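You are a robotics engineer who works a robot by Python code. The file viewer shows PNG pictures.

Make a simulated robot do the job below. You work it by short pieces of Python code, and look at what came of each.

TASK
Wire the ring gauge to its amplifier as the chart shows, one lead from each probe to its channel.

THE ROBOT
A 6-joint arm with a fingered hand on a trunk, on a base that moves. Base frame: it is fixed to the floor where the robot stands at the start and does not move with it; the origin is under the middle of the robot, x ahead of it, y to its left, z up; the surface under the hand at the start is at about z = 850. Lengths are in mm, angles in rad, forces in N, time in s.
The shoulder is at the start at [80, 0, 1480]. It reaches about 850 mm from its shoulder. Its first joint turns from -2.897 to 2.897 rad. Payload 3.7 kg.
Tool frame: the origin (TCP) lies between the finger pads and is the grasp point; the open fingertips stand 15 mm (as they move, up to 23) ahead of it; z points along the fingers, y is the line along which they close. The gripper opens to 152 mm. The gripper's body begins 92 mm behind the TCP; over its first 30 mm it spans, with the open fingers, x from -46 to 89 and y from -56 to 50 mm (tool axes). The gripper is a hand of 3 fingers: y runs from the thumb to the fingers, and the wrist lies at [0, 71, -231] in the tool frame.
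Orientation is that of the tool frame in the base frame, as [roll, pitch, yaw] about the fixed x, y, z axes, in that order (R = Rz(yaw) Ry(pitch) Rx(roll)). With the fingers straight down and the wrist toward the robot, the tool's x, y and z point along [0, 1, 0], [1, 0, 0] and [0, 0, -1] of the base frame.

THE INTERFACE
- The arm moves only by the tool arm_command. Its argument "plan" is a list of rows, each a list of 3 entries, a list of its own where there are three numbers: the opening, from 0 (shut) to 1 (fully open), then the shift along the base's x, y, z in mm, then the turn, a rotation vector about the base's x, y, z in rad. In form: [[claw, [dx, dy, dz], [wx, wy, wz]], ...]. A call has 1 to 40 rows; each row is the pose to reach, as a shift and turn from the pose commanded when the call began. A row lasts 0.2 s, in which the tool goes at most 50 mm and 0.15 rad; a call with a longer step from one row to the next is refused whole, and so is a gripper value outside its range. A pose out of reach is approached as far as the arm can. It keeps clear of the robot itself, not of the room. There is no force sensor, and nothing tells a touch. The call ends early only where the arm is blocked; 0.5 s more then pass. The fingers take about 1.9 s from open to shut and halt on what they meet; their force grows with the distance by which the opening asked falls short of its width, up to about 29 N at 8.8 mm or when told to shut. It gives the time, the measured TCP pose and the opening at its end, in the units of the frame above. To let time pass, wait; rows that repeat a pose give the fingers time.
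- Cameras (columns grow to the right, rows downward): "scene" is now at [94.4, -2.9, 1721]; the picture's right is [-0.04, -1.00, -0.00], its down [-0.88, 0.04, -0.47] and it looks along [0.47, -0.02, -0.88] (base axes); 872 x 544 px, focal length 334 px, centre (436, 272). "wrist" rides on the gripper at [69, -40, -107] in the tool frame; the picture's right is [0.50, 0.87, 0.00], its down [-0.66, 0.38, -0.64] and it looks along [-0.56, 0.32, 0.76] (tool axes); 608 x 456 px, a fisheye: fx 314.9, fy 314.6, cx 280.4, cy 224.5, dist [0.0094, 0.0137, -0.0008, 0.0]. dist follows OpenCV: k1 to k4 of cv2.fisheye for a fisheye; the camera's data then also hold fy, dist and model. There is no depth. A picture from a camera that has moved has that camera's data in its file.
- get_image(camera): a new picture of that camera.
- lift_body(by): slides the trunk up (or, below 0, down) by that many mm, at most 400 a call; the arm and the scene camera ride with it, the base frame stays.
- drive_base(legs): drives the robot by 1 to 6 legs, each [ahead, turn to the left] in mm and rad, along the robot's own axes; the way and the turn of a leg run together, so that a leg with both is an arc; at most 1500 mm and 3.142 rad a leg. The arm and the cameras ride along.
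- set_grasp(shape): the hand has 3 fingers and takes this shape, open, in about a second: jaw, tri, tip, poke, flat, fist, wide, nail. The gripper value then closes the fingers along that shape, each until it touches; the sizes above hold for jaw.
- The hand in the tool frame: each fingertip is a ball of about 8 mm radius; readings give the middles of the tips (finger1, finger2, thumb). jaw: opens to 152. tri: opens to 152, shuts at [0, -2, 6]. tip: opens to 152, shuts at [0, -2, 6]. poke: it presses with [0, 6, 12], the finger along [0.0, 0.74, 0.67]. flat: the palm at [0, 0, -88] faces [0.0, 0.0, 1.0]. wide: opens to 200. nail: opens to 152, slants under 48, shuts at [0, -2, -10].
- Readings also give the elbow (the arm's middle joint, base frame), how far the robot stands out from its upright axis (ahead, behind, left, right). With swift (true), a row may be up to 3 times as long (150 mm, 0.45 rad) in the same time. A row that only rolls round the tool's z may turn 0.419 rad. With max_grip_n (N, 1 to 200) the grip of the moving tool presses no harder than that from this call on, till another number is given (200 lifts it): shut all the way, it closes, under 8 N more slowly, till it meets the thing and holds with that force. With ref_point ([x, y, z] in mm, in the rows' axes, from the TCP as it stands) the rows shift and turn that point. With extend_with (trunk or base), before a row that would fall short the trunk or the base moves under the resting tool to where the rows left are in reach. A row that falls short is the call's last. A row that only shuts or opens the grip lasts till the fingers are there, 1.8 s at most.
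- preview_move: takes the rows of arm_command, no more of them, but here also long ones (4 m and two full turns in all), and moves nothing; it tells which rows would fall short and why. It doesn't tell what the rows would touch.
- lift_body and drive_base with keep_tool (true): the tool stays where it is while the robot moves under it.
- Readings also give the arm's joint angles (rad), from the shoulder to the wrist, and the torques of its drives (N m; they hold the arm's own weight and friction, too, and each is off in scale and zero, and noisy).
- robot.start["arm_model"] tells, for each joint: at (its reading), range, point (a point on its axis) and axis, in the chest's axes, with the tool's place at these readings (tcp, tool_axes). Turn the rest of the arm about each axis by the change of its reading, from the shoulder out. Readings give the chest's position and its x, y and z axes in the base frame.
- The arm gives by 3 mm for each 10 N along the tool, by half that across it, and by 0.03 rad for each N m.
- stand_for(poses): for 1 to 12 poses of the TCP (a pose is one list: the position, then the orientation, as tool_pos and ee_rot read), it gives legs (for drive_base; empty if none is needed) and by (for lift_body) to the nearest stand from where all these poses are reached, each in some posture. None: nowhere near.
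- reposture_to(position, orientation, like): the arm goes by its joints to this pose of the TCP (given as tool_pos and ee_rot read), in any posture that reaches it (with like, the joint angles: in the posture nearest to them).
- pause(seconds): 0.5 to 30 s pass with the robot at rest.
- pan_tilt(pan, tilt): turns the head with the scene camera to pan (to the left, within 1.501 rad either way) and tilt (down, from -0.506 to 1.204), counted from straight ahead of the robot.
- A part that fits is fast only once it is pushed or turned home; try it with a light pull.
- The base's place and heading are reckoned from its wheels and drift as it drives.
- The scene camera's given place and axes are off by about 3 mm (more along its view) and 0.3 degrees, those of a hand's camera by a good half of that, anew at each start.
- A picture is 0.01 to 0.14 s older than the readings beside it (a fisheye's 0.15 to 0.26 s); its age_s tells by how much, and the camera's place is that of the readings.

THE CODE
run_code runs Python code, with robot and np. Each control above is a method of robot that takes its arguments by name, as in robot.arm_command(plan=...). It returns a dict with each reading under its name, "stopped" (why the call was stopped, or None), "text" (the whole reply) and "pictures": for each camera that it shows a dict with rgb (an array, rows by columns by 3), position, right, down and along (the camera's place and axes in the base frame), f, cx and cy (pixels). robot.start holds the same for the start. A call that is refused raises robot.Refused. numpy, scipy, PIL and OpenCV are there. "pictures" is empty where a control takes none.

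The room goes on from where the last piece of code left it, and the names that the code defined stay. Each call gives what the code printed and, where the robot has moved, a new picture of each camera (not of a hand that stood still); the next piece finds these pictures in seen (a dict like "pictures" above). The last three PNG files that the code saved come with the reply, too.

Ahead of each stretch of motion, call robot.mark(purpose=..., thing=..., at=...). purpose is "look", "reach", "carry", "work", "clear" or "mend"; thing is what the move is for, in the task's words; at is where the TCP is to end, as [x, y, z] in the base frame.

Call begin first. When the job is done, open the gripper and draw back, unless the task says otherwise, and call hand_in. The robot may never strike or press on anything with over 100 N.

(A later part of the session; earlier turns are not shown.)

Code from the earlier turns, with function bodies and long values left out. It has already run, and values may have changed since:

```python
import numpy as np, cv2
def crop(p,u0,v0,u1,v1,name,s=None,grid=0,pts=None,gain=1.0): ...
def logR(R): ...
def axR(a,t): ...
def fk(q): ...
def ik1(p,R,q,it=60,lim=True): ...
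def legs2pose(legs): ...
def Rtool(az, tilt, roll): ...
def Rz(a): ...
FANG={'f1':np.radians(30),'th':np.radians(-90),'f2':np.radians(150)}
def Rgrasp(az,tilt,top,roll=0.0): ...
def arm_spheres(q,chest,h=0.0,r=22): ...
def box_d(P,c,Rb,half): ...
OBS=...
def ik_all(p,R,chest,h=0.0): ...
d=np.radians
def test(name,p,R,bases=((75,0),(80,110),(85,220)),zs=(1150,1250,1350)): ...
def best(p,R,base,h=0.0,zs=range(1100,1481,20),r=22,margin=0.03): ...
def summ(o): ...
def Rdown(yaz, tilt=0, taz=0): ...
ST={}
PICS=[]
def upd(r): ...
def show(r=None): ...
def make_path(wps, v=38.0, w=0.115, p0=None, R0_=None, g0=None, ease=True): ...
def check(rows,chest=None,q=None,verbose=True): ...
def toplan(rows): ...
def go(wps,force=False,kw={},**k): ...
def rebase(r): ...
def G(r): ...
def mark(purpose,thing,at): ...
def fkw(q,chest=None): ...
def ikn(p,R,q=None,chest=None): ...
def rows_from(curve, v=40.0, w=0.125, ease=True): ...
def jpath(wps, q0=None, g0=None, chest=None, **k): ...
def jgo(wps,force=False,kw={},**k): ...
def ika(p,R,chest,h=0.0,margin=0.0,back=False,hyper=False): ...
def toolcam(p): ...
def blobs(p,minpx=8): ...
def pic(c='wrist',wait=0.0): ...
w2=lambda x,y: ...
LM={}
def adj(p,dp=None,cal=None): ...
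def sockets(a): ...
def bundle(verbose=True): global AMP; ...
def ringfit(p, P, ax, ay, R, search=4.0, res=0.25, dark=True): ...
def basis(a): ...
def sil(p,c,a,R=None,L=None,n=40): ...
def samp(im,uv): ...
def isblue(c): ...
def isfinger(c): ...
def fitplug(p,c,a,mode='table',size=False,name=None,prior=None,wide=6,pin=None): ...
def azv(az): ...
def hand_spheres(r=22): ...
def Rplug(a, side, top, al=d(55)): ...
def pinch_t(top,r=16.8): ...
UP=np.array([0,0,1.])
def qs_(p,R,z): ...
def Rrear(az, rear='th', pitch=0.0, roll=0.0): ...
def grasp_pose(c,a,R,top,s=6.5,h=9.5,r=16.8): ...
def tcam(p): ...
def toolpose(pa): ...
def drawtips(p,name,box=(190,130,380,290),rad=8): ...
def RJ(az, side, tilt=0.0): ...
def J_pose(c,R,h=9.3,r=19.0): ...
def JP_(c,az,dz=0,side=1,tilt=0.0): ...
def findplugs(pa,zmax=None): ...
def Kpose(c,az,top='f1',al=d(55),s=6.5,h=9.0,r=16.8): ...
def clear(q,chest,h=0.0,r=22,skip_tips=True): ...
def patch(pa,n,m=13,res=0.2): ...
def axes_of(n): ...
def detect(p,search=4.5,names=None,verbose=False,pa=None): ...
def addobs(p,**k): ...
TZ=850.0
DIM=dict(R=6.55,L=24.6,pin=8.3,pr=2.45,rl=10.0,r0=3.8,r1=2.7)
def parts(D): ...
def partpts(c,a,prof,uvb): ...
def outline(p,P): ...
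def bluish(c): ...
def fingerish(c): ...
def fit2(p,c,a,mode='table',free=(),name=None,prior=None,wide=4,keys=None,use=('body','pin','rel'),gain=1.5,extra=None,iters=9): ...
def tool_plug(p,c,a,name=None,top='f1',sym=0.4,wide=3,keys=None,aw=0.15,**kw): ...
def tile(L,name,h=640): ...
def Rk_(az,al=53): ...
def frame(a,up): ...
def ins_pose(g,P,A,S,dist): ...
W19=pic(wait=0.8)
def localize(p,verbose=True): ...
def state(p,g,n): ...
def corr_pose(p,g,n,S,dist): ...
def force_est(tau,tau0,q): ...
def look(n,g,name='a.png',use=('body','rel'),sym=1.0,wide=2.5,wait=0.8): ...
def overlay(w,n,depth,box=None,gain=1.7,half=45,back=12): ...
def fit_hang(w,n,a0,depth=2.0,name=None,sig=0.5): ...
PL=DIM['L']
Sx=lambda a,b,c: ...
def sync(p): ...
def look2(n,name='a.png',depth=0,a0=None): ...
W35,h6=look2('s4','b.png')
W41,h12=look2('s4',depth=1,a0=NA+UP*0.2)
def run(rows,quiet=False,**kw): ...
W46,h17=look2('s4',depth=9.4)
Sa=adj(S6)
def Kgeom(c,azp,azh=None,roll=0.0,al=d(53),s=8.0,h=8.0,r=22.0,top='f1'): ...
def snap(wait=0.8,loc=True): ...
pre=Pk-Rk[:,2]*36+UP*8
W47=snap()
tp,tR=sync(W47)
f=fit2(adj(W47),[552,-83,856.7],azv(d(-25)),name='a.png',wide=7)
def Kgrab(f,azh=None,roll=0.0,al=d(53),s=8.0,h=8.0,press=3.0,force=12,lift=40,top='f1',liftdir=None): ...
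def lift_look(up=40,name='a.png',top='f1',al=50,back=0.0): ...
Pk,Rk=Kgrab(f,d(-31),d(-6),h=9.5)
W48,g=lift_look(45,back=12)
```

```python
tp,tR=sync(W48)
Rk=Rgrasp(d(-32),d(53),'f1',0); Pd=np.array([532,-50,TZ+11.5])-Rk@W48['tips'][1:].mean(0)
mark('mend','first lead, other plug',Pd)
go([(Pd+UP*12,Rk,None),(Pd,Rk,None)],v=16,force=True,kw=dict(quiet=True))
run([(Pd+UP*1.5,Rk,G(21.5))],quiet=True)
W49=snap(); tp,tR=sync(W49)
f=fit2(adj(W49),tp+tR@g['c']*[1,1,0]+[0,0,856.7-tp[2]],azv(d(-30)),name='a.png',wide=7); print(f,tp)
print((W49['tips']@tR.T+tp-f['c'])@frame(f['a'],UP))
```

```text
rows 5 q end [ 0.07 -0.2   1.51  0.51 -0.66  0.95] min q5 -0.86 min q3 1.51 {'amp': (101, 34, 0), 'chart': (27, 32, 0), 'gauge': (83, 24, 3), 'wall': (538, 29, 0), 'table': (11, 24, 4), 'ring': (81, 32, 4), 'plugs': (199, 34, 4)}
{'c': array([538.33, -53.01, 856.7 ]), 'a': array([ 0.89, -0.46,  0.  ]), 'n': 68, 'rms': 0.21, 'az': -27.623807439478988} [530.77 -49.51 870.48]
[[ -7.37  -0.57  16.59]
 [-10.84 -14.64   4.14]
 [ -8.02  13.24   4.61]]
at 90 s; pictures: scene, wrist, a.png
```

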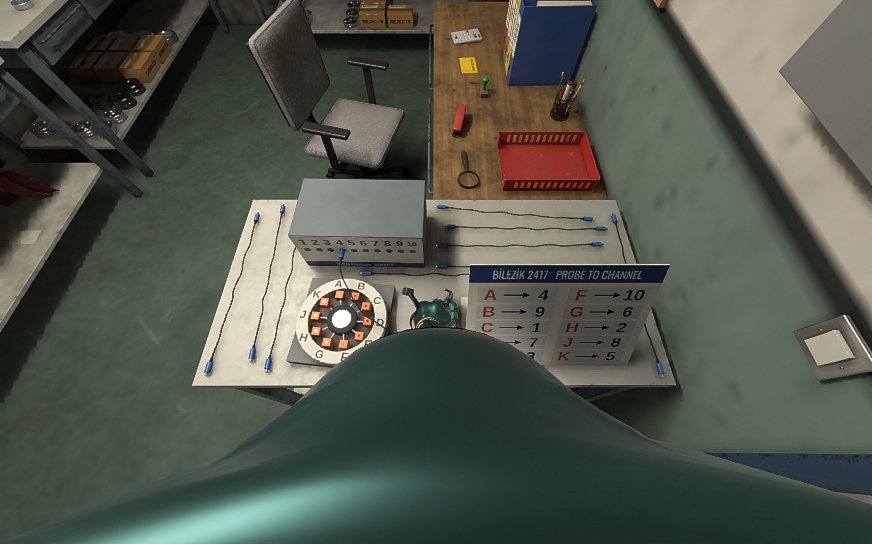

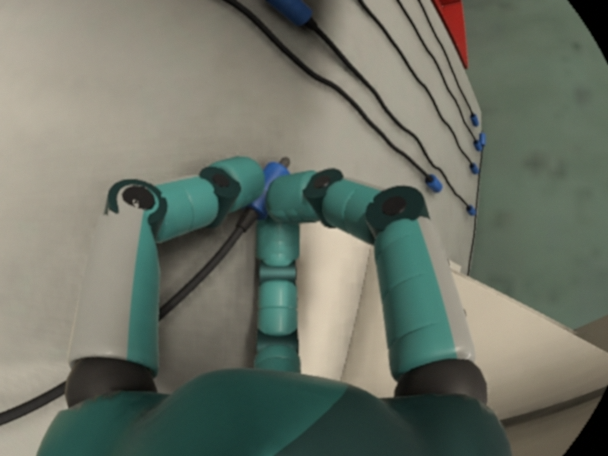

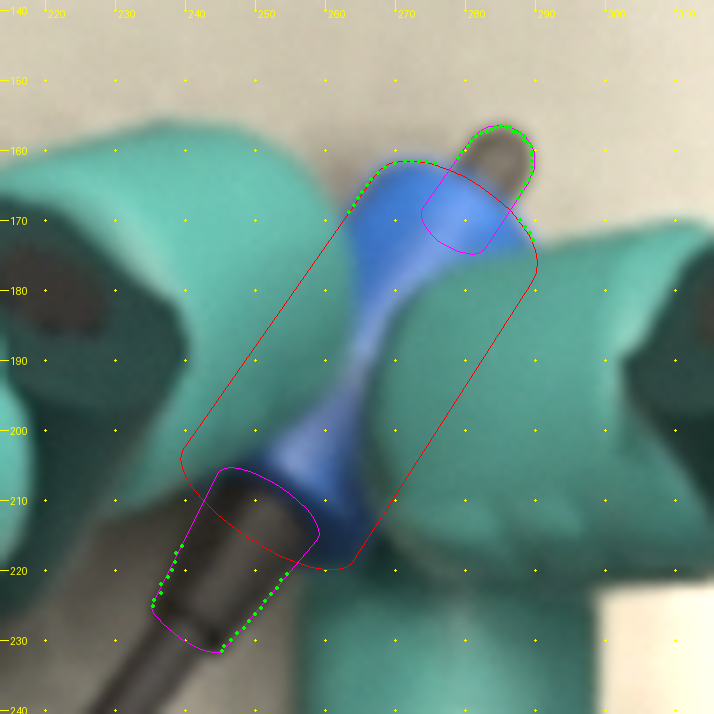

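```python
import inspect
from PIL import Image
w=snap(); Image.fromarray(w['rgb']).resize((1216,912),Image.LANCZOS).save('a.png')
s=robot.get_image(camera='scene')['pictures']['scene']; Image.fromarray(s['rgb']).resize((1744,1088),Image.LANCZOS).save('b.png')
print(w.keys()); print(w['tips']); print(f)
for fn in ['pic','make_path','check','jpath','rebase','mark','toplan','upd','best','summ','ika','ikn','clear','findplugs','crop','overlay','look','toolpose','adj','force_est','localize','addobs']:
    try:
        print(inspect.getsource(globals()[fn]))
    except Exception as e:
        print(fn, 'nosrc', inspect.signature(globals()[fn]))
```

```text
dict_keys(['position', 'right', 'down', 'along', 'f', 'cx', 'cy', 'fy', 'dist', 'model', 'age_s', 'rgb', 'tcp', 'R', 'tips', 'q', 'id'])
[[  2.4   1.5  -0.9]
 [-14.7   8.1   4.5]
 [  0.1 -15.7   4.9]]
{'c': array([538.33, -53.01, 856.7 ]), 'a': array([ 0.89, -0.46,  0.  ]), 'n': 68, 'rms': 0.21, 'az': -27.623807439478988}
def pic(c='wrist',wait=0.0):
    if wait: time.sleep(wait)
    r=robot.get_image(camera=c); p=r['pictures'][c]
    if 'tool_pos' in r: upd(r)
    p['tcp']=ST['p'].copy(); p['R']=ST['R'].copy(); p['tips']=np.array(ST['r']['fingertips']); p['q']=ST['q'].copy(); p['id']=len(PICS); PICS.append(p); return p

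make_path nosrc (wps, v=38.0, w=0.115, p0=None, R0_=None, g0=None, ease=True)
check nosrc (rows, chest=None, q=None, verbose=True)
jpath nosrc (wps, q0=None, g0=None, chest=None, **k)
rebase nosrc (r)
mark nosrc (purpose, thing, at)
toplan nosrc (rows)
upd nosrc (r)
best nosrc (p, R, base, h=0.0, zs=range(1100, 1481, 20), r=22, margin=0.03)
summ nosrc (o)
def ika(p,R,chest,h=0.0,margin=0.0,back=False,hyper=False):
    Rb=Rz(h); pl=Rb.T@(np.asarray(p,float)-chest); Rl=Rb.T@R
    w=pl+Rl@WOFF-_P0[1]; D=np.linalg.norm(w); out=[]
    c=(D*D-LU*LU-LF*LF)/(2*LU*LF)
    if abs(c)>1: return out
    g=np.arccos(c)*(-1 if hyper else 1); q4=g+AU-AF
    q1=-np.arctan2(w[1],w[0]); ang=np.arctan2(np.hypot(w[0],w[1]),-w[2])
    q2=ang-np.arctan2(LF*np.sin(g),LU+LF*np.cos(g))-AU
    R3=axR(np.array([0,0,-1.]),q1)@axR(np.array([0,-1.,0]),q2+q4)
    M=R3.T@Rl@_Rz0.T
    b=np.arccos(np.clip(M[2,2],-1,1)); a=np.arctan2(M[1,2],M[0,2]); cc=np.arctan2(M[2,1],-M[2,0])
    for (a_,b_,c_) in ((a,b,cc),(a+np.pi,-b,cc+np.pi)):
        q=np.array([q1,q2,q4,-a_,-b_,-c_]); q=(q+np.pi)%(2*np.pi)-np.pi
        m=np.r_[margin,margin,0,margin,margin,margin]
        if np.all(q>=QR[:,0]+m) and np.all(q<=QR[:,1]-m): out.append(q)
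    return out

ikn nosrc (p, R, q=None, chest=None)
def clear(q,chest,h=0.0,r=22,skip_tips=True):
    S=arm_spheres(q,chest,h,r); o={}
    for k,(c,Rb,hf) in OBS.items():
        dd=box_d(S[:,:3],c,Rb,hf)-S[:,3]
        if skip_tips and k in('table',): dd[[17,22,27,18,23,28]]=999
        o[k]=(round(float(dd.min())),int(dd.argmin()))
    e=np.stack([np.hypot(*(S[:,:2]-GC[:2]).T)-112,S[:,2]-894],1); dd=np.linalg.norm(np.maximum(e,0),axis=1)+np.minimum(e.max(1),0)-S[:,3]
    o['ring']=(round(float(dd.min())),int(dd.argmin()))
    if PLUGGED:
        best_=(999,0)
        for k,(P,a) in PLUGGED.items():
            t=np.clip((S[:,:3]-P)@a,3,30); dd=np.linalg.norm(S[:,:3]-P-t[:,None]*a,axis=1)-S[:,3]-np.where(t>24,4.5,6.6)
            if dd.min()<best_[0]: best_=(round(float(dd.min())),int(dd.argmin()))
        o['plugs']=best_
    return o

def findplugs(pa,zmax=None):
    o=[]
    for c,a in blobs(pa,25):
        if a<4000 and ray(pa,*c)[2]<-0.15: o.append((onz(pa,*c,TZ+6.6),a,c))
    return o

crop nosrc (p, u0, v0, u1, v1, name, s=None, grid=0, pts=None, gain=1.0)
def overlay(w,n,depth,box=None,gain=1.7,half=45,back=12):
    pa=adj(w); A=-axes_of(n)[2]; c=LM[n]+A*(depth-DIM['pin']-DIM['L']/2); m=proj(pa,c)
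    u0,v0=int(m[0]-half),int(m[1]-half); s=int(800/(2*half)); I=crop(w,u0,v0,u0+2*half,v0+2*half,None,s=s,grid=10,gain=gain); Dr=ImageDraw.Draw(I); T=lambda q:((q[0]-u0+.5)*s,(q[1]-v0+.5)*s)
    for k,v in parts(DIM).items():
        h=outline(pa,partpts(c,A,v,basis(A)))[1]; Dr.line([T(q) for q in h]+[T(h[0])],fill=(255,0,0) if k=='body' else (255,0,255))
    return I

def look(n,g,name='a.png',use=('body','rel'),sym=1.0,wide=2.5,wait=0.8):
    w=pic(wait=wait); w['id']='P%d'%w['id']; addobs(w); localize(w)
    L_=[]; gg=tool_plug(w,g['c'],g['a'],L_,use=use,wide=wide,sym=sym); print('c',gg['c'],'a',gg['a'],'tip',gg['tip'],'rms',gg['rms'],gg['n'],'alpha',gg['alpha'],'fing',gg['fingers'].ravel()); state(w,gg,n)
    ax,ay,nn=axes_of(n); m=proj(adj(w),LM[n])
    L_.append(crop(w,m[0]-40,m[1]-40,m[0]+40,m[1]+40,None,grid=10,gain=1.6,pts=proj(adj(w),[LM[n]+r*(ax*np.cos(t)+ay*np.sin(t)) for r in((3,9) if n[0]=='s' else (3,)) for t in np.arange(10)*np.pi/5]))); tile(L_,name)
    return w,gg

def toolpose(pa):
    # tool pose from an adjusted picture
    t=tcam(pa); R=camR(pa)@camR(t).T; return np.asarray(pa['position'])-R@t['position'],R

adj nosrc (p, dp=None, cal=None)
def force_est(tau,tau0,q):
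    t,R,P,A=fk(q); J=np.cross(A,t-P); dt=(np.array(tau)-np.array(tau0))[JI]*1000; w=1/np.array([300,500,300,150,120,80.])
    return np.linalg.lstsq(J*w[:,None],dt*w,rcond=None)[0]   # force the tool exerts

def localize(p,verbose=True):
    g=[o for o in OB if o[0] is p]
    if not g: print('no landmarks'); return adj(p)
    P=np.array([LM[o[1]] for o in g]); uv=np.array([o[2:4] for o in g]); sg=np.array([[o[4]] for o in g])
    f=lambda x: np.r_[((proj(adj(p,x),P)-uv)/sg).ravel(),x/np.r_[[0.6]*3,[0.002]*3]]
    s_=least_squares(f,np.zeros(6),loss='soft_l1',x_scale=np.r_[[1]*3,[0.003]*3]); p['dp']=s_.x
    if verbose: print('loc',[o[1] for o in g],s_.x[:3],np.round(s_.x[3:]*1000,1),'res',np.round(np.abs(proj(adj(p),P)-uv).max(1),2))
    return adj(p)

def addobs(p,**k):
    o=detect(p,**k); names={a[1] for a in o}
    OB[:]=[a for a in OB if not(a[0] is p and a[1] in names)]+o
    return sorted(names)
at 90 s; pictures: a.png, b.png
```

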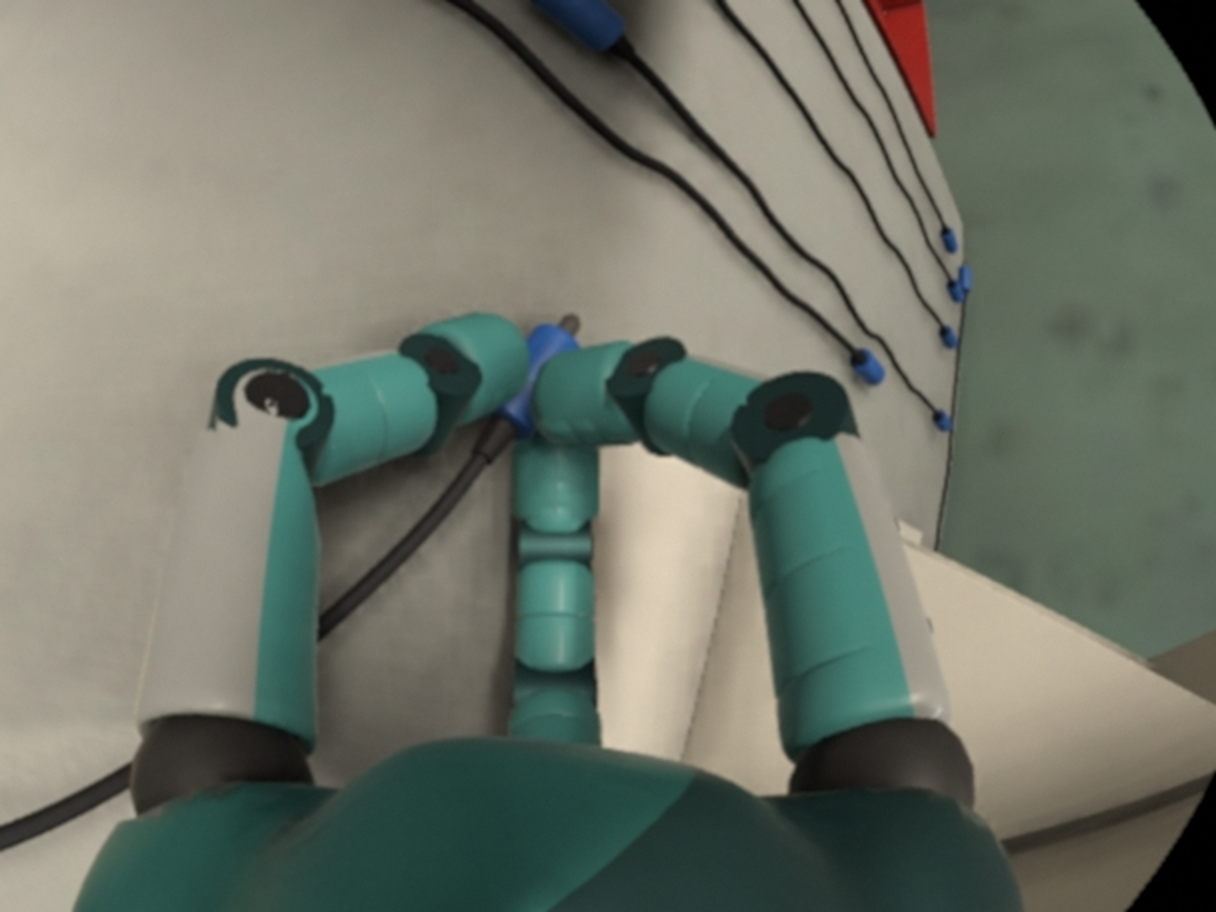

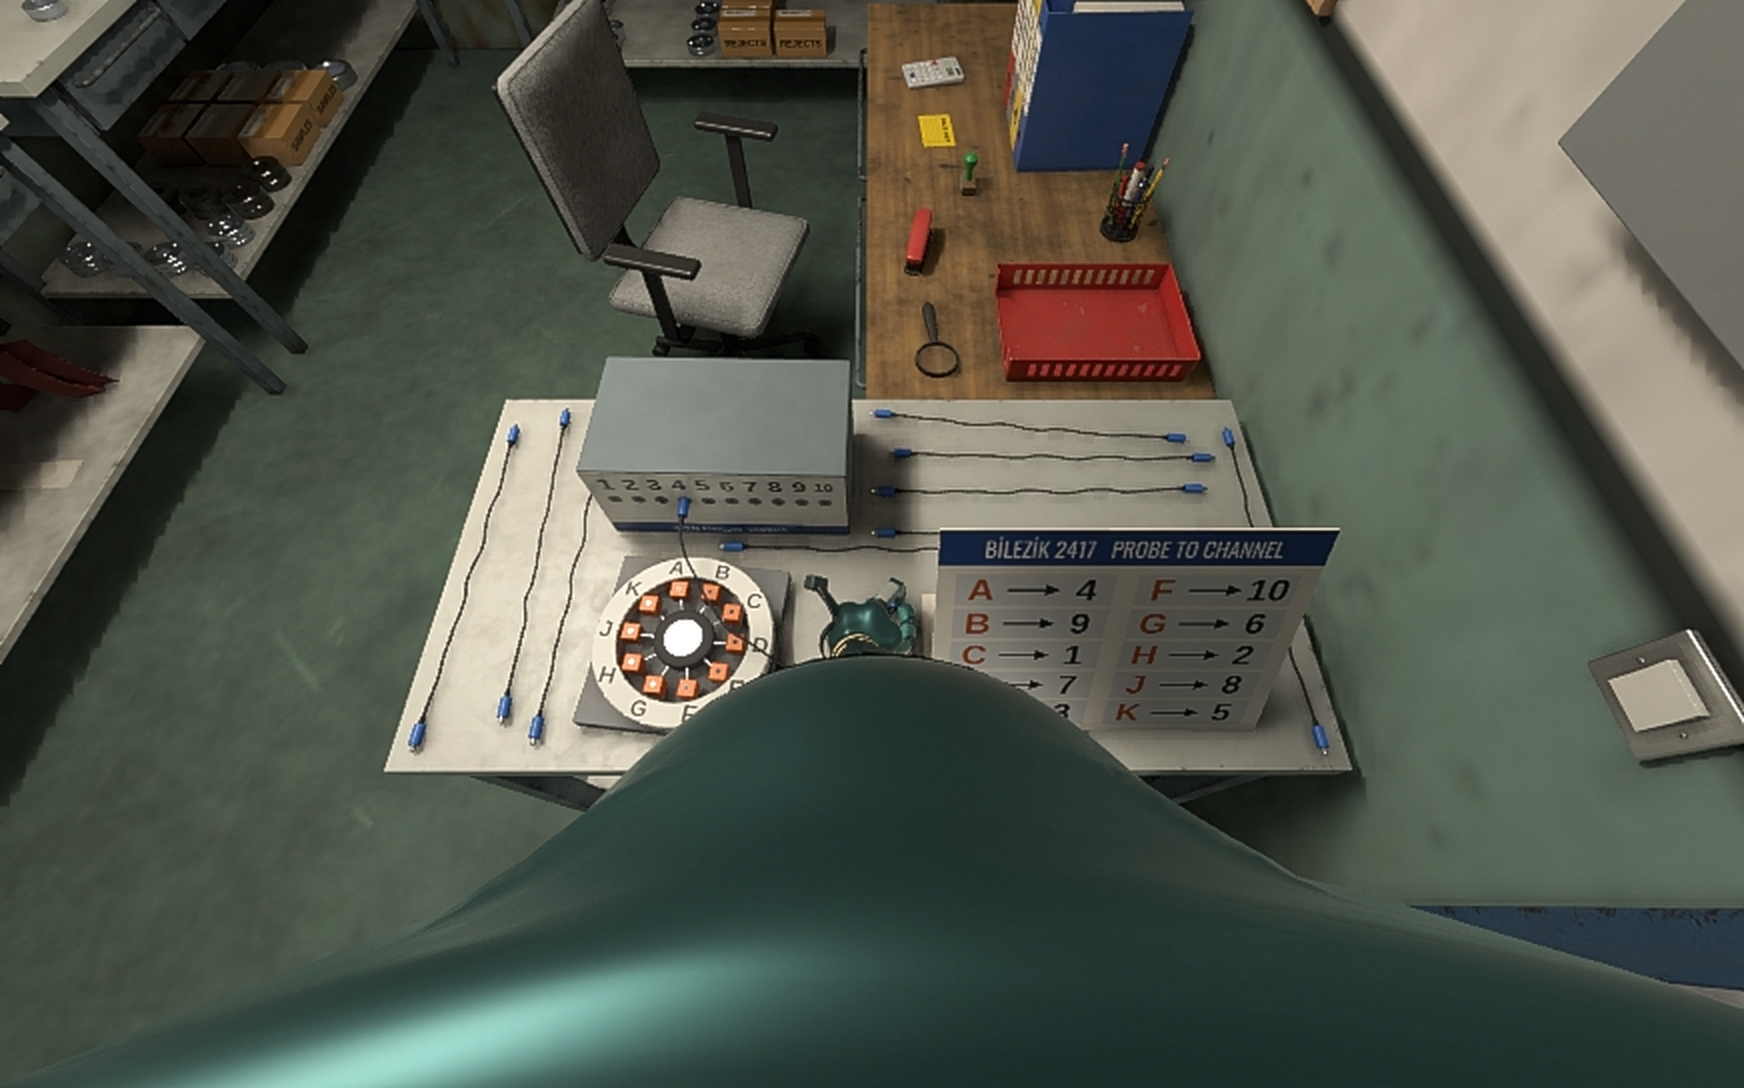

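```python
mark('mend','plug of the lead in channel 4',ST['cp'])
r=run([(ST['cp'],ST['cR'],G(24))])
w=snap(); print(w['tips'])
L_=[]; f=fit2(adj(w),f['c'],f['a'],name=L_,wide=5); print(f)
tp,tR=toolpose(adj(w)); print(tp,ST['cp']-tp); print(w['tips']@tR.T+tp)
L_.append(crop(w,200,120,360,280,None,grid=0,gain=1.3)); tile(L_,'a.png')
```

```text
t 91.2 p [530.5, -49.9, 872.7] e [2.544, -0.771, 0.22] gap 32.1 tips [[20.3, 11.7, 6.1], [-19.9, 11.6, 6.5], [1.2, -23.3, 5.8]] 
  q [0.073, -0.208, 0.0, 1.52, 0.515, -0.649, 0.927] tau [0.43, 4.21, -0.64, 4.88, 0.16, 0.3, 0.1] chest [70.4, -0.7, 1478.4] stop None
  err [-0.27 -0.39  2.22] [ 0.  0. -0.]
[[ 20.3  11.7   6.1]
 [-19.9  11.6   6.5]
 [  1.2 -23.3   5.8]]
{'c': array([537.83, -54.84, 856.7 ]), 'a': array([ 0.88, -0.47,  0.  ]), 'n': 142, 'rms': 0.34, 'az': -27.778947044159594}
[530.04 -50.99 871.78] [ 0.74  1.47 -1.3 ]
[[546.02 -60.82 887.08]
 [518.25 -67.21 858.72]
 [539.59 -32.47 859.79]]
at 91 s; pictures: scene, wrist, a.png
```

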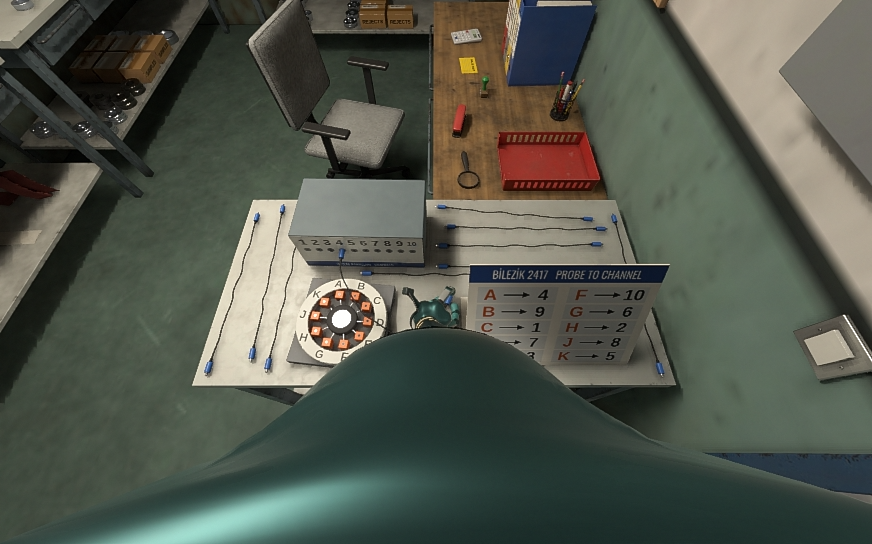

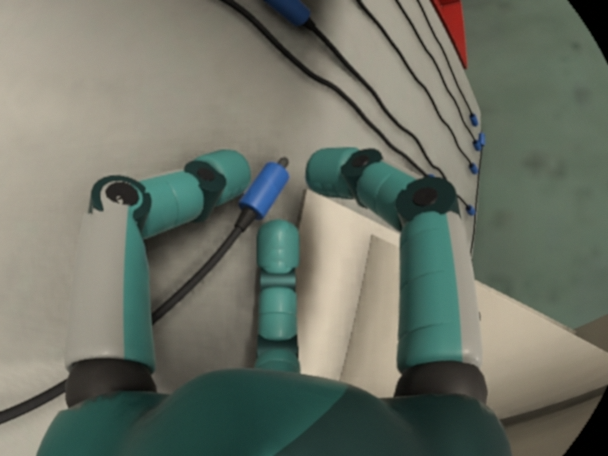

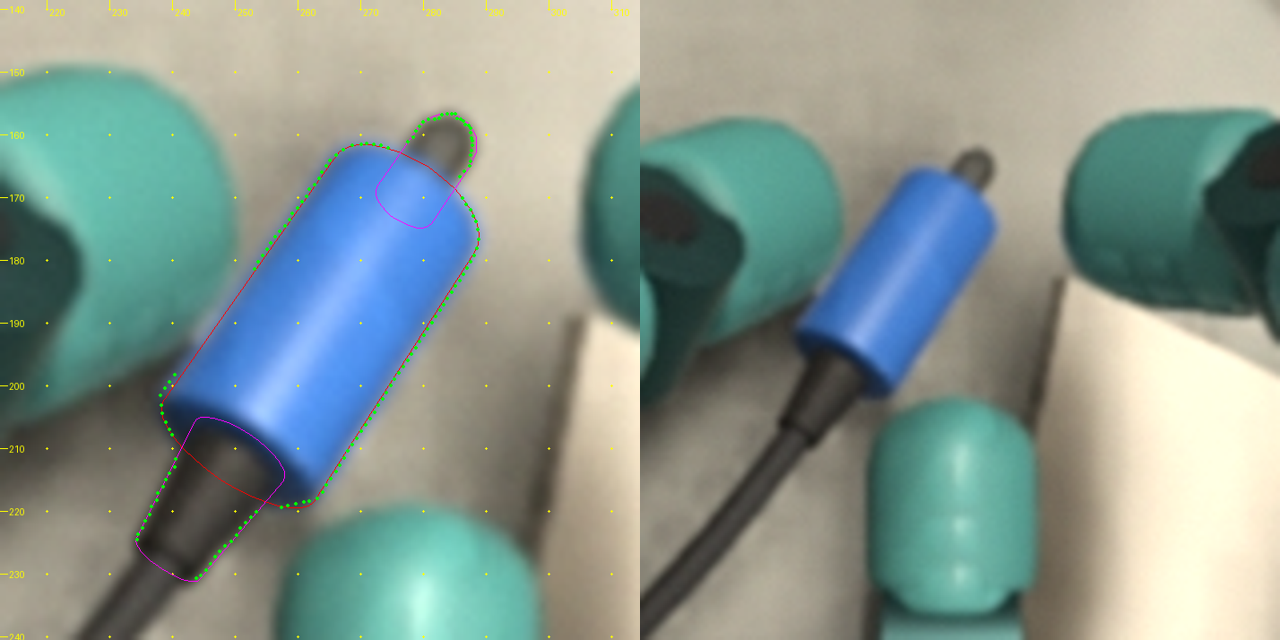

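```python
sync(w)
Pk,Rk=Kgeom(f['c'],d(f['az']),d(-29),0.0,d(53),8.5,8.0,22.0,'f1'); print(Pk,Pk-ST['cp'],logR(Rk@ST['cR'].T))
mark('reach','plug of the lead in channel 4',Pk)
dz=0.5*np.sin(d(53)); press=3.5
rows=[(0.5*(Pk+ST['cp'])+UP*0.7,Rk,G(23)),(Pk,Rk,G(22)),(Pk-UP*(dz*2.5+1),Rk,G(19.5)),(Pk-UP*(dz*5+press*0.7),Rk,G(17)),(Pk-UP*(dz*7+press-0.3),Rk,G(14))]
check(rows)
run(rows,max_grip_n=12)
w=snap(); tp,tR=toolpose(adj(w)); print(ST['cp']-tp); T=w['tips']@tR.T+tp; print(T)
L_=[]; f2=fit2(adj(w),f['c'],f['a'],name=L_,wide=4); print(f2)
print((T-f2['c'])@np.stack([f2['a'],np.cross(UP,f2['a']),UP],1))
L_.append(crop(w,200,120,360,280,None,grid=0,gain=1.3)); tile(L_,'a.png')
```

```text
[533.85 -52.73 870.4 ] [ 3.81 -1.75 -1.38] [0.01 0.01 0.05]
rows 5 q end [ 0.12 -0.19  1.48  0.6  -0.69  0.79] min q5 -0.72 min q3 1.48 {'amp': (109, 22, 1), 'chart': (34, 33, 1), 'gauge': (84, 24, 0), 'wall': (546, 29, 0), 'table': (6, 24, 4), 'ring': (86, 32, 3), 'plugs': (204, 34, 0)}
t 92.7 p [535.9, -51.7, 867.6] e [2.555, -0.761, 0.251] gap 22.7 tips [[5.0, 3.3, 0.7], [-11.4, 6.1, 2.0], [-0.2, -15.2, 3.2]] 
  q [0.113, -0.183, 0.0, 1.491, 0.576, -0.696, 0.827] tau [0.68, 3.58, -0.8, 1.61, 0.21, -0.5, 0.44] chest [67.9, -0.5, 1479.8] stop None
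  err [2.05 1.03 3.2 ] [-0.    0.   -0.01]
[-0.8  -0.99 -2.53]
[[538.1  -54.09 871.28]
 [527.06 -60.08 860.29]
 [539.21 -39.32 858.78]]
too few edges 3
{'c': array([537.83, -54.84, 856.7 ]), 'a': array([ 0.88, -0.47,  0.  ]), 'n': 0, 'rms': 0.0, 'az': -27.778947044159594}
[[-0.11  0.79 14.58]
 [-7.09 -9.66  3.59]
 [-6.01 14.37  2.08]]
at 93 s; pictures: scene, wrist, a.png
```

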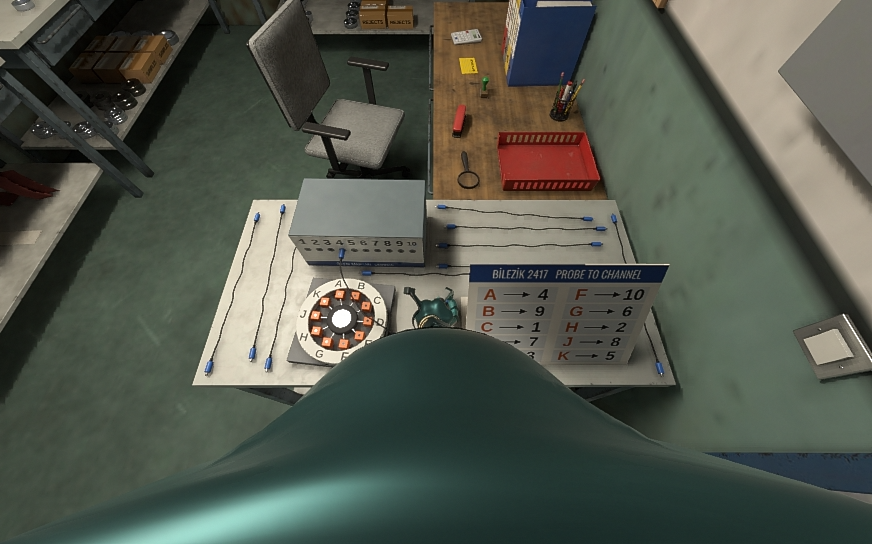

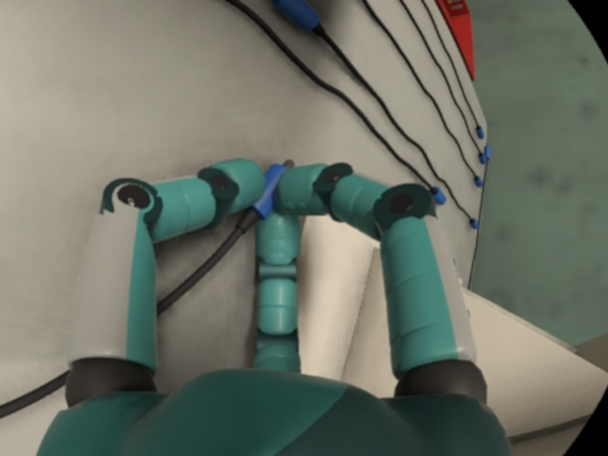

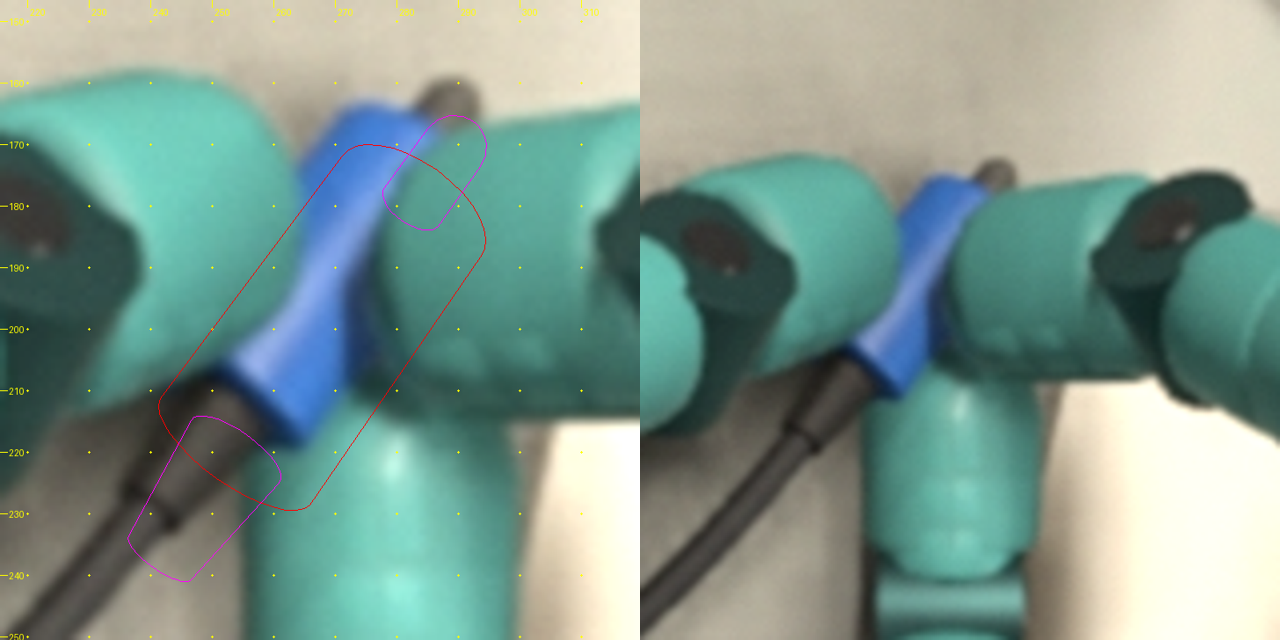

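```python
c0=f['c']+np.cross(UP,f['a'])*2.3+f['a']*1.5
L_=[]; f2=fit2(adj(w),c0,f['a'],name=L_,wide=4); print(f2)
print((T-f2['c'])@np.stack([f2['a'],np.cross(UP,f2['a']),UP],1))
g=tool_plug(w,tR.T@(f2['c']-tp),tR.T@f2['a'],L_,wide=2.5,sym=0.7); print(g)
print(tp+tR@g['c'],tR@g['a'])
tile(L_,'a.png')
for i,p_ in enumerate(PICS[-40:]):
    print(p_['id'],np.round(p_['tcp']),p_['tips'].ravel())
```

```text
{'c': array([540.77, -53.27, 856.7 ]), 'a': array([ 0.88, -0.48,  0.  ]), 'n': 59, 'rms': 0.23, 'az': -28.731061046920445}
[[ -1.95  -2.    14.58]
 [ -8.75 -12.56   3.59]
 [ -8.08  11.48   2.08]]
{'c': array([-4.69, -2.46, 15.28]), 'a': array([0.51, 0.29, 0.81]), 'n': 72, 'rms': 0.38, 'az': 29.923795924861246, 'fingers': array([[ -5.27,  -0.13,  17.66],
       [-11.69, -10.76,   6.51],
       [-11.25,  13.29,   5.02]]), 'tip': array([ 6.52,  3.99, 33.3 ]), 'up': array([ 0.7 ,  0.41, -0.58]), 'alpha': 54.3}
[542.38 -56.37 853.5 ] [ 0.87 -0.49 -0.02]
W15 [525.  61. 870.] [ 16.2   9.1   4.9 -16.6  10.3   5.2   0.4 -18.9   5.9]
W16 [526.  67. 868.] [  3.9   2.1   0.6 -13.    7.2   4.2   0.9 -14.1   5.4]
W17 [527.  67. 913.] [  7.7   4.7   2.9 -13.1   7.7   4.6   0.2 -14.7   4.9]
22 [ 408.  332. 1015.] [  9.2   4.7   4.  -14.1   7.6   5.4  -0.2 -13.7   6.9]
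W18 [ 408.  332. 1015.] [  9.2   4.7   4.  -14.1   7.6   5.4  -0.2 -13.7   6.9]
W19 [621. 240. 958.] [  9.2   4.7   4.  -12.6   8.5   5.8  -0.2 -13.7   6.9]
W20 [633. 235. 955.] [  9.2   4.7   4.  -12.6   8.5   5.8  -0.2 -13.7   6.9]
W21 [639. 236. 956.] [  9.2   4.7   4.  -12.6   8.5   5.8  -0.2 -13.7   6.9]
P27 [641. 238. 956.] [  6.6   3.5   2.6 -12.8   6.9   5.   -0.5 -13.7   4.8]
P28 [641. 237. 957.] [  1.8   0.7  -1.  -11.    6.2   4.6  -0.8 -10.7   3.9]
P29 [642. 236. 957.] [  0.6   0.   -1.3 -11.    6.2   4.6  -0.8 -10.7   3.9]
P30 [632. 236. 958.] [  3.2   1.5   2.   -9.5   6.2   5.7  -0.1 -11.2   4.5]
W26 [629. 237. 956.] [  6.1   2.9   2.9  -8.2   5.8   4.5   0.3 -10.6   4.5]
W27 [628. 236. 963.] [ 8.1  4.3  5.7 -6.6  5.   5.4 -0.5 -8.9  5.1]
W28 [618. 237. 963.] [ 21.5  12.3   5.2 -21.   12.3   6.    0.4 -23.8   6.5]
W29 [610. 241. 946.] [ 21.5  12.3   5.2 -21.   12.3   6.    0.4 -23.8   6.5]
W30 [629. 237. 946.] [ 11.2   6.6   5.  -11.5   5.8   5.    0.2 -14.6   5.5]
W31 [629. 236. 940.] [ 19.   11.1   6.1 -19.   10.9   6.2  -0.5 -22.    6.2]
W32 [634. 237. 939.] [ 19.   11.1   6.1 -19.   10.9   6.2  -0.5 -22.    6.2]
W33 [634. 237. 939.] [  9.7   6.5   3.  -12.1   7.7   4.    0.4 -17.    5.2]
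W34 [633. 236. 950.] [  4.8   2.7   0.9 -12.1   7.7   4.    0.4 -17.    5.2]
P40 [633. 234. 954.] [  2.7   1.5   0.  -10.7   7.3   3.7   0.1 -15.6   4.5]
P41 [635. 234. 953.] [  2.7   1.5   0.  -10.7   7.3   3.7  -0.5 -14.1   4.6]
P42 [638. 234. 954.] [  1.4   0.9  -0.1 -10.8   6.5   3.4   0.3 -13.9   3.8]
P43 [646. 233. 956.] [  0.    0.   -0.6 -10.1   6.1   4.5  -0.7 -12.1   3.4]
P44 [645. 233. 957.] [  1.6  -0.6  -0.8 -10.1   6.1   4.5  -0.7 -12.1   3.4]
P45 [642. 234. 957.] [  1.7   0.9  -0.4  -9.3   5.3   4.6   0.2 -11.5   3.6]
P46 [621. 234. 965.] [ 21.7  13.2   6.7 -19.8  11.5   6.2  -0.6 -24.1   6.1]
P47 [621. 236. 944.] [ 18.   10.5   6.  -17.1  10.2   6.7  -0.1 -19.6   5.5]
P48 [624. 236. 944.] [ 10.    5.7   5.4 -11.7   6.5   5.4  -0.9 -12.5   5.3]
P49 [624. 236. 943.] [  9.1   4.9   4.5 -10.8   5.8   5.6   0.2 -11.7   4.6]
P50 [632. 237. 946.] [  9.1   4.9   4.5 -11.5   6.    4.7  -0.2 -13.1   4.2]
P51 [612. 238. 981.] [ 19.5  11.    5.6 -19.6  11.2   6.    0.1 -22.1   6. ]
52 [612. 238. 981.] [ 19.5  11.    5.6 -19.6  11.2   6.    0.1 -22.1   6. ]
P53 [526. -64. 901.] [ 19.5  11.    5.6 -19.6  11.2   6.    0.  -22.1   5.8]
P54 [538. -72. 912.] [  3.    1.   -2.3 -11.9   7.    3.9  -0.4 -13.    4.5]
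P55 [531. -50. 871.] [  2.4   1.5  -0.9 -14.7   8.1   4.5   0.1 -15.7   4.9]
P56 [531. -50. 871.] [  2.4   1.5  -0.9 -14.7   8.1   4.5   0.1 -15.7   4.9]
P57 [530. -50. 873.] [ 20.3  11.7   6.1 -19.9  11.6   6.5   1.2 -23.3   5.8]
P58 [536. -52. 868.] [  5.    3.3   0.7 -11.4   6.1   2.   -0.2 -15.2   3.2]
at 93 s; pictures: a.png
```

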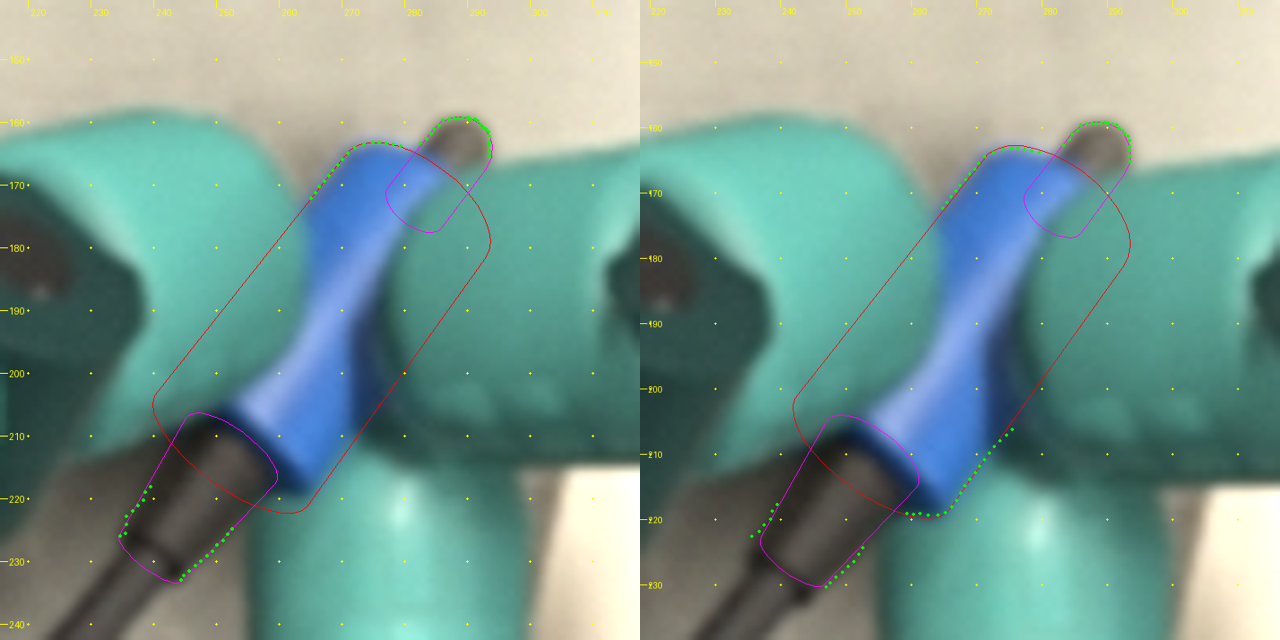

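```python
def lift_look(up=40,name='a.png',top='f1',al=50,back=0.0,force=None,g=None):
    p0=ST['cp'].copy(); R=ST['cR']; v=UP*up-np.r_[R[:2,2],0]*back; g=ST['cg'] if g is None else g
    run([(p0+v*s_,R,g) for s_ in (0.1,0.25,0.5,0.8,1.0)],**({} if force is None else dict(max_grip_n=force)))
    return hand_look(name,top,al)
def hand_look(name='a.png',top='f1',al=53,w=None,sym=0.5):
    w=snap() if w is None else w
    e=np.array([np.cos(FANG[top]),np.sin(FANG[top]),0]); a=e*np.cos(d(al))+UP*np.sin(d(al)); u=e*np.sin(d(al))-UP*np.cos(d(al))
    best_=None
    for s_ in (3.0,6.0,9.0):
        c=w['tips'][[i for i,k in enumerate(('f1','f2','th')) if k!=top]].mean(0)+a*s_-u*2.5
        try:
            g=tool_plug(w,c,a,None,top=top,wide=5,sym=sym); g=tool_plug(w,g['c'],g['a'],None,top=top,wide=2.5,sym=sym)
        except Exception as ex: continue
        sc=g['n']/(0.3+g['rms'])
        if best_ is None or sc>best_[0]: best_=(sc,g)
    g=best_[1]; g=tool_plug(w,g['c'],g['a'],name,top=top,wide=2.5,sym=sym)
    print('c',g['c'],'a',g['a'],'tip',g['tip'],'rms',g['rms'],g['n'],'alpha',g['alpha'],'fing',g['fingers'].ravel()); return w,g
mark('carry','plug of the lead in channel 4, to probe A',LM['A']+UP*50)
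w,g=lift_look(35,force=8,back=10)
```

```text
t 94.2 p [527.5, -48.1, 898.2] e [2.56, -0.753, 0.247] gap 18.8 tips [[9.7, 5.7, 4.9], [-11.6, 6.8, 3.7], [0.4, -16.0, 4.7]] 
  q [0.103, -0.239, 0.0, 1.667, 0.499, -0.803, 0.937] tau [0.25, 5.91, -0.64, 6.29, -0.02, 0.71, -0.02] chest [71.3, 1.2, 1479.0] stop None
  err [ 0.64  0.76 -1.2 ] [ 0.    0.01 -0.01]
c [-5.55 -3.98 16.78] a [0.48 0.26 0.84] tip [ 5.02  1.76 35.41] rms 0.37 91 alpha 57.2 fing [ -0.2   -0.56  21.61 -11.08 -12.14   7.33 -10.42  13.58   5.7 ]
at 94 s; pictures: scene, wrist, a.png
```

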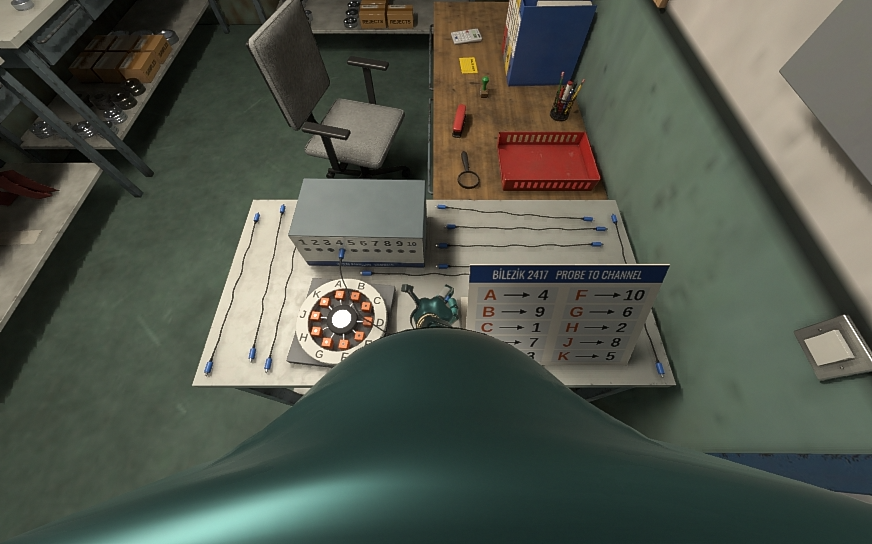

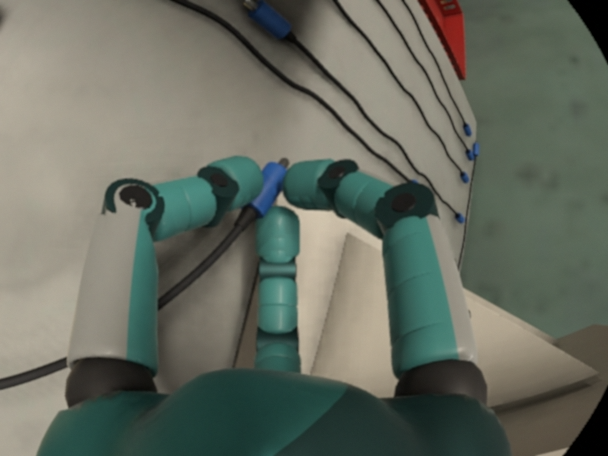

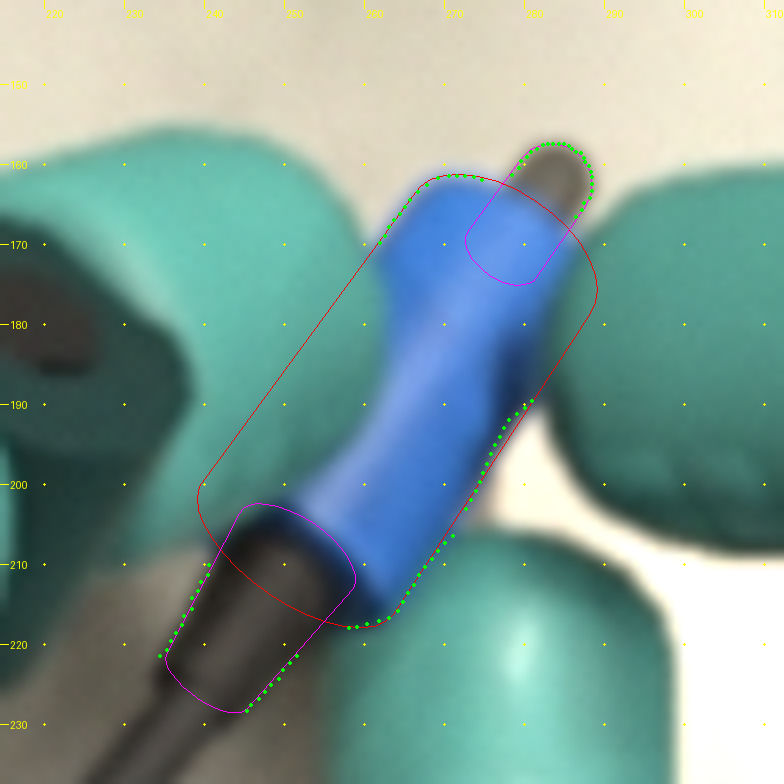

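```python
def tp2(w,c,a,name=None,h0=3.3,sh=0.9,sl=0.45,K=4.0,wide=2.5,top='f1',use=('body','pin','rel')):
    idx=[i for i,k in enumerate(('f1','f2','th')) if k!=top]; T=w['tips']; m=T[idx].mean(0)
    e=np.array([np.cos(FANG[top]),np.sin(FANG[top]),0]); lat0=np.cross(UP,e)
    def ax(a):
        l=lat0-a*(a@lat0); l/=np.linalg.norm(l); u=np.cross(l,a); u*=np.sign(u@e); return l,u
    def prior(c,a):
        l,u=ax(a); return np.array([(m-c)@l/sl,((m-c)@u-h0)/sh])*K
    f=fit2(tcam(w),np.array(c,float),np.array(a,float),mode='hand',prior=prior,name=name,wide=wide,use=use)
    l,u=ax(f['a']); f['up']=u; f['tip']=f['c']+f['a']*(DIM['L']/2+DIM['pin']); f['fingers']=(T-f['c'])@np.stack([f['a'],np.cross(u,f['a']),u],1); f['alpha']=round(float(np.degrees(np.arcsin(f['a'][2]))),1)
    return f
def pg(g): print('c',g['c'],'a',g['a'],'tip',g['tip'],'rms',g['rms'],g['n'],'alpha',g['alpha'],'fing',g['fingers'].ravel())
L_=[]
for K in (1,2,4):
    g2=tp2(w,g['c'],g['a'],None,K=K); g2=tp2(w,g2['c'],g2['a'],L_,K=K); pg(g2)
tile(L_,'a.png'); print(DIM)
for psi in (-100,-120,-140,-160,180):
    P,R=ins_pose(g2,LM['A'],-UP,azv(d(psi)),15); q=ikn(P,R); print(psi,P,q,clear(q,ST['chest'],r=14) if q is not None else None)
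print(OBS)
```

```text
c [-5.12 -4.19 16.06] a [0.47 0.26 0.85] tip [ 5.23  1.58 34.8 ] rms 0.38 92 alpha 57.7 fing [  0.06  -1.16  20.99 -10.61 -12.68   6.5  -10.1   13.06   5.12]
c [-4.9  -4.27 15.77] a [0.46 0.26 0.85] tip [ 5.31  1.53 34.58] rms 0.4 89 alpha 58.0 fing [  0.11  -1.34  20.71 -10.43 -12.9    6.16 -10.02  12.84   4.78]
c [-4.86 -4.26 15.76] a [0.46 0.26 0.85] tip [ 5.3   1.54 34.6 ] rms 0.4 91 alpha 58.2 fing [  0.05  -1.35  20.67 -10.44 -12.92   6.1  -10.06  12.82   4.72]
{'R': 6.72, 'L': 25.45, 'pin': 9.45, 'pr': 2.6, 'rl': 10.0, 'r0': 3.95, 'r1': 2.72}
-100 [546.49 231.39 943.46] [-0.29  0.07  1.56  0.6  -0.69  3.  ] {'amp': (35, 34), 'chart': (139, 12), 'gauge': (52, 17), 'wall': (558, 0), 'table': (89, 19), 'ring': (28, 17), 'plugs': (47, 24)}
-120 [542.17 233.42 943.46] [-0.47 -0.01  1.66 -0.17 -0.58 -2.4 ] {'amp': (68, 24), 'chart': (185, 12), 'gauge': (52, 17), 'wall': (558, 0), 'table': (89, 19), 'ring': (28, 17), 'plugs': (52, 23)}
-140 [538.8  236.8  943.46] [-0.68 -0.    1.64 -0.79 -0.86 -1.64] {'amp': (81, 24), 'chart': (198, 35), 'gauge': (52, 17), 'wall': (558, 0), 'table': (89, 19), 'ring': (28, 17), 'plugs': (59, 23)}
-160 [536.79 241.14 943.46] [-0.84  0.1   1.52 -1.02 -1.25 -1.27] {'amp': (96, 24), 'chart': (212, 34), 'gauge': (52, 17), 'wall': (558, 0), 'table': (89, 19), 'ring': (28, 17), 'plugs': (67, 23)}
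180 [536.39 245.9  943.46] [-0.92  0.27  1.29 -1.07 -1.6  -0.99] {'amp': (108, 23), 'chart': (242, 34), 'gauge': (52, 17), 'wall': (558, 0), 'table': (89, 19), 'ring': (28, 17), 'plugs': (73, 22)}
{'amp': (array([759., 180., 928.]), array([[ 1.  ,  0.06,  0.  ],
       [-0.06,  1.  , -0.  ],
       [-0.  ,  0.  ,  1.  ]]), array([100., 173.,  78.])), 'chart': (array([ 422., -296.,  981.]), array([[ 0.87,  0.05,  0.49],
       [-0.04,  1.  , -0.02],
       [-0.49,  0.  ,  0.87]]), array([  4., 210., 151.])), 'gauge': (array([483., 232., 860.]), array([[ 0.99,  0.15,  0.  ],
       [-0.15,  0.99, -0.  ],
       [-0.  ,  0.  ,  1.  ]]), array([116., 116.,  10.])), 'wall': (array([ 500., -730., 1000.]), array([[ 1.  ,  0.04,  0.  ],
       [-0.04,  1.  , -0.  ],
       [-0.  ,  0.  ,  1.  ]]), array([2000.,  100., 2000.])), 'table': (array([612., -15., 835.]), array([[ 1.  ,  0.04,  0.  ],
       [-0.04,  1.  , -0.  ],
       [-0.  ,  0.  ,  1.  ]]), array([300., 606.,  15.]))}
at 94 s; pictures: a.png
```

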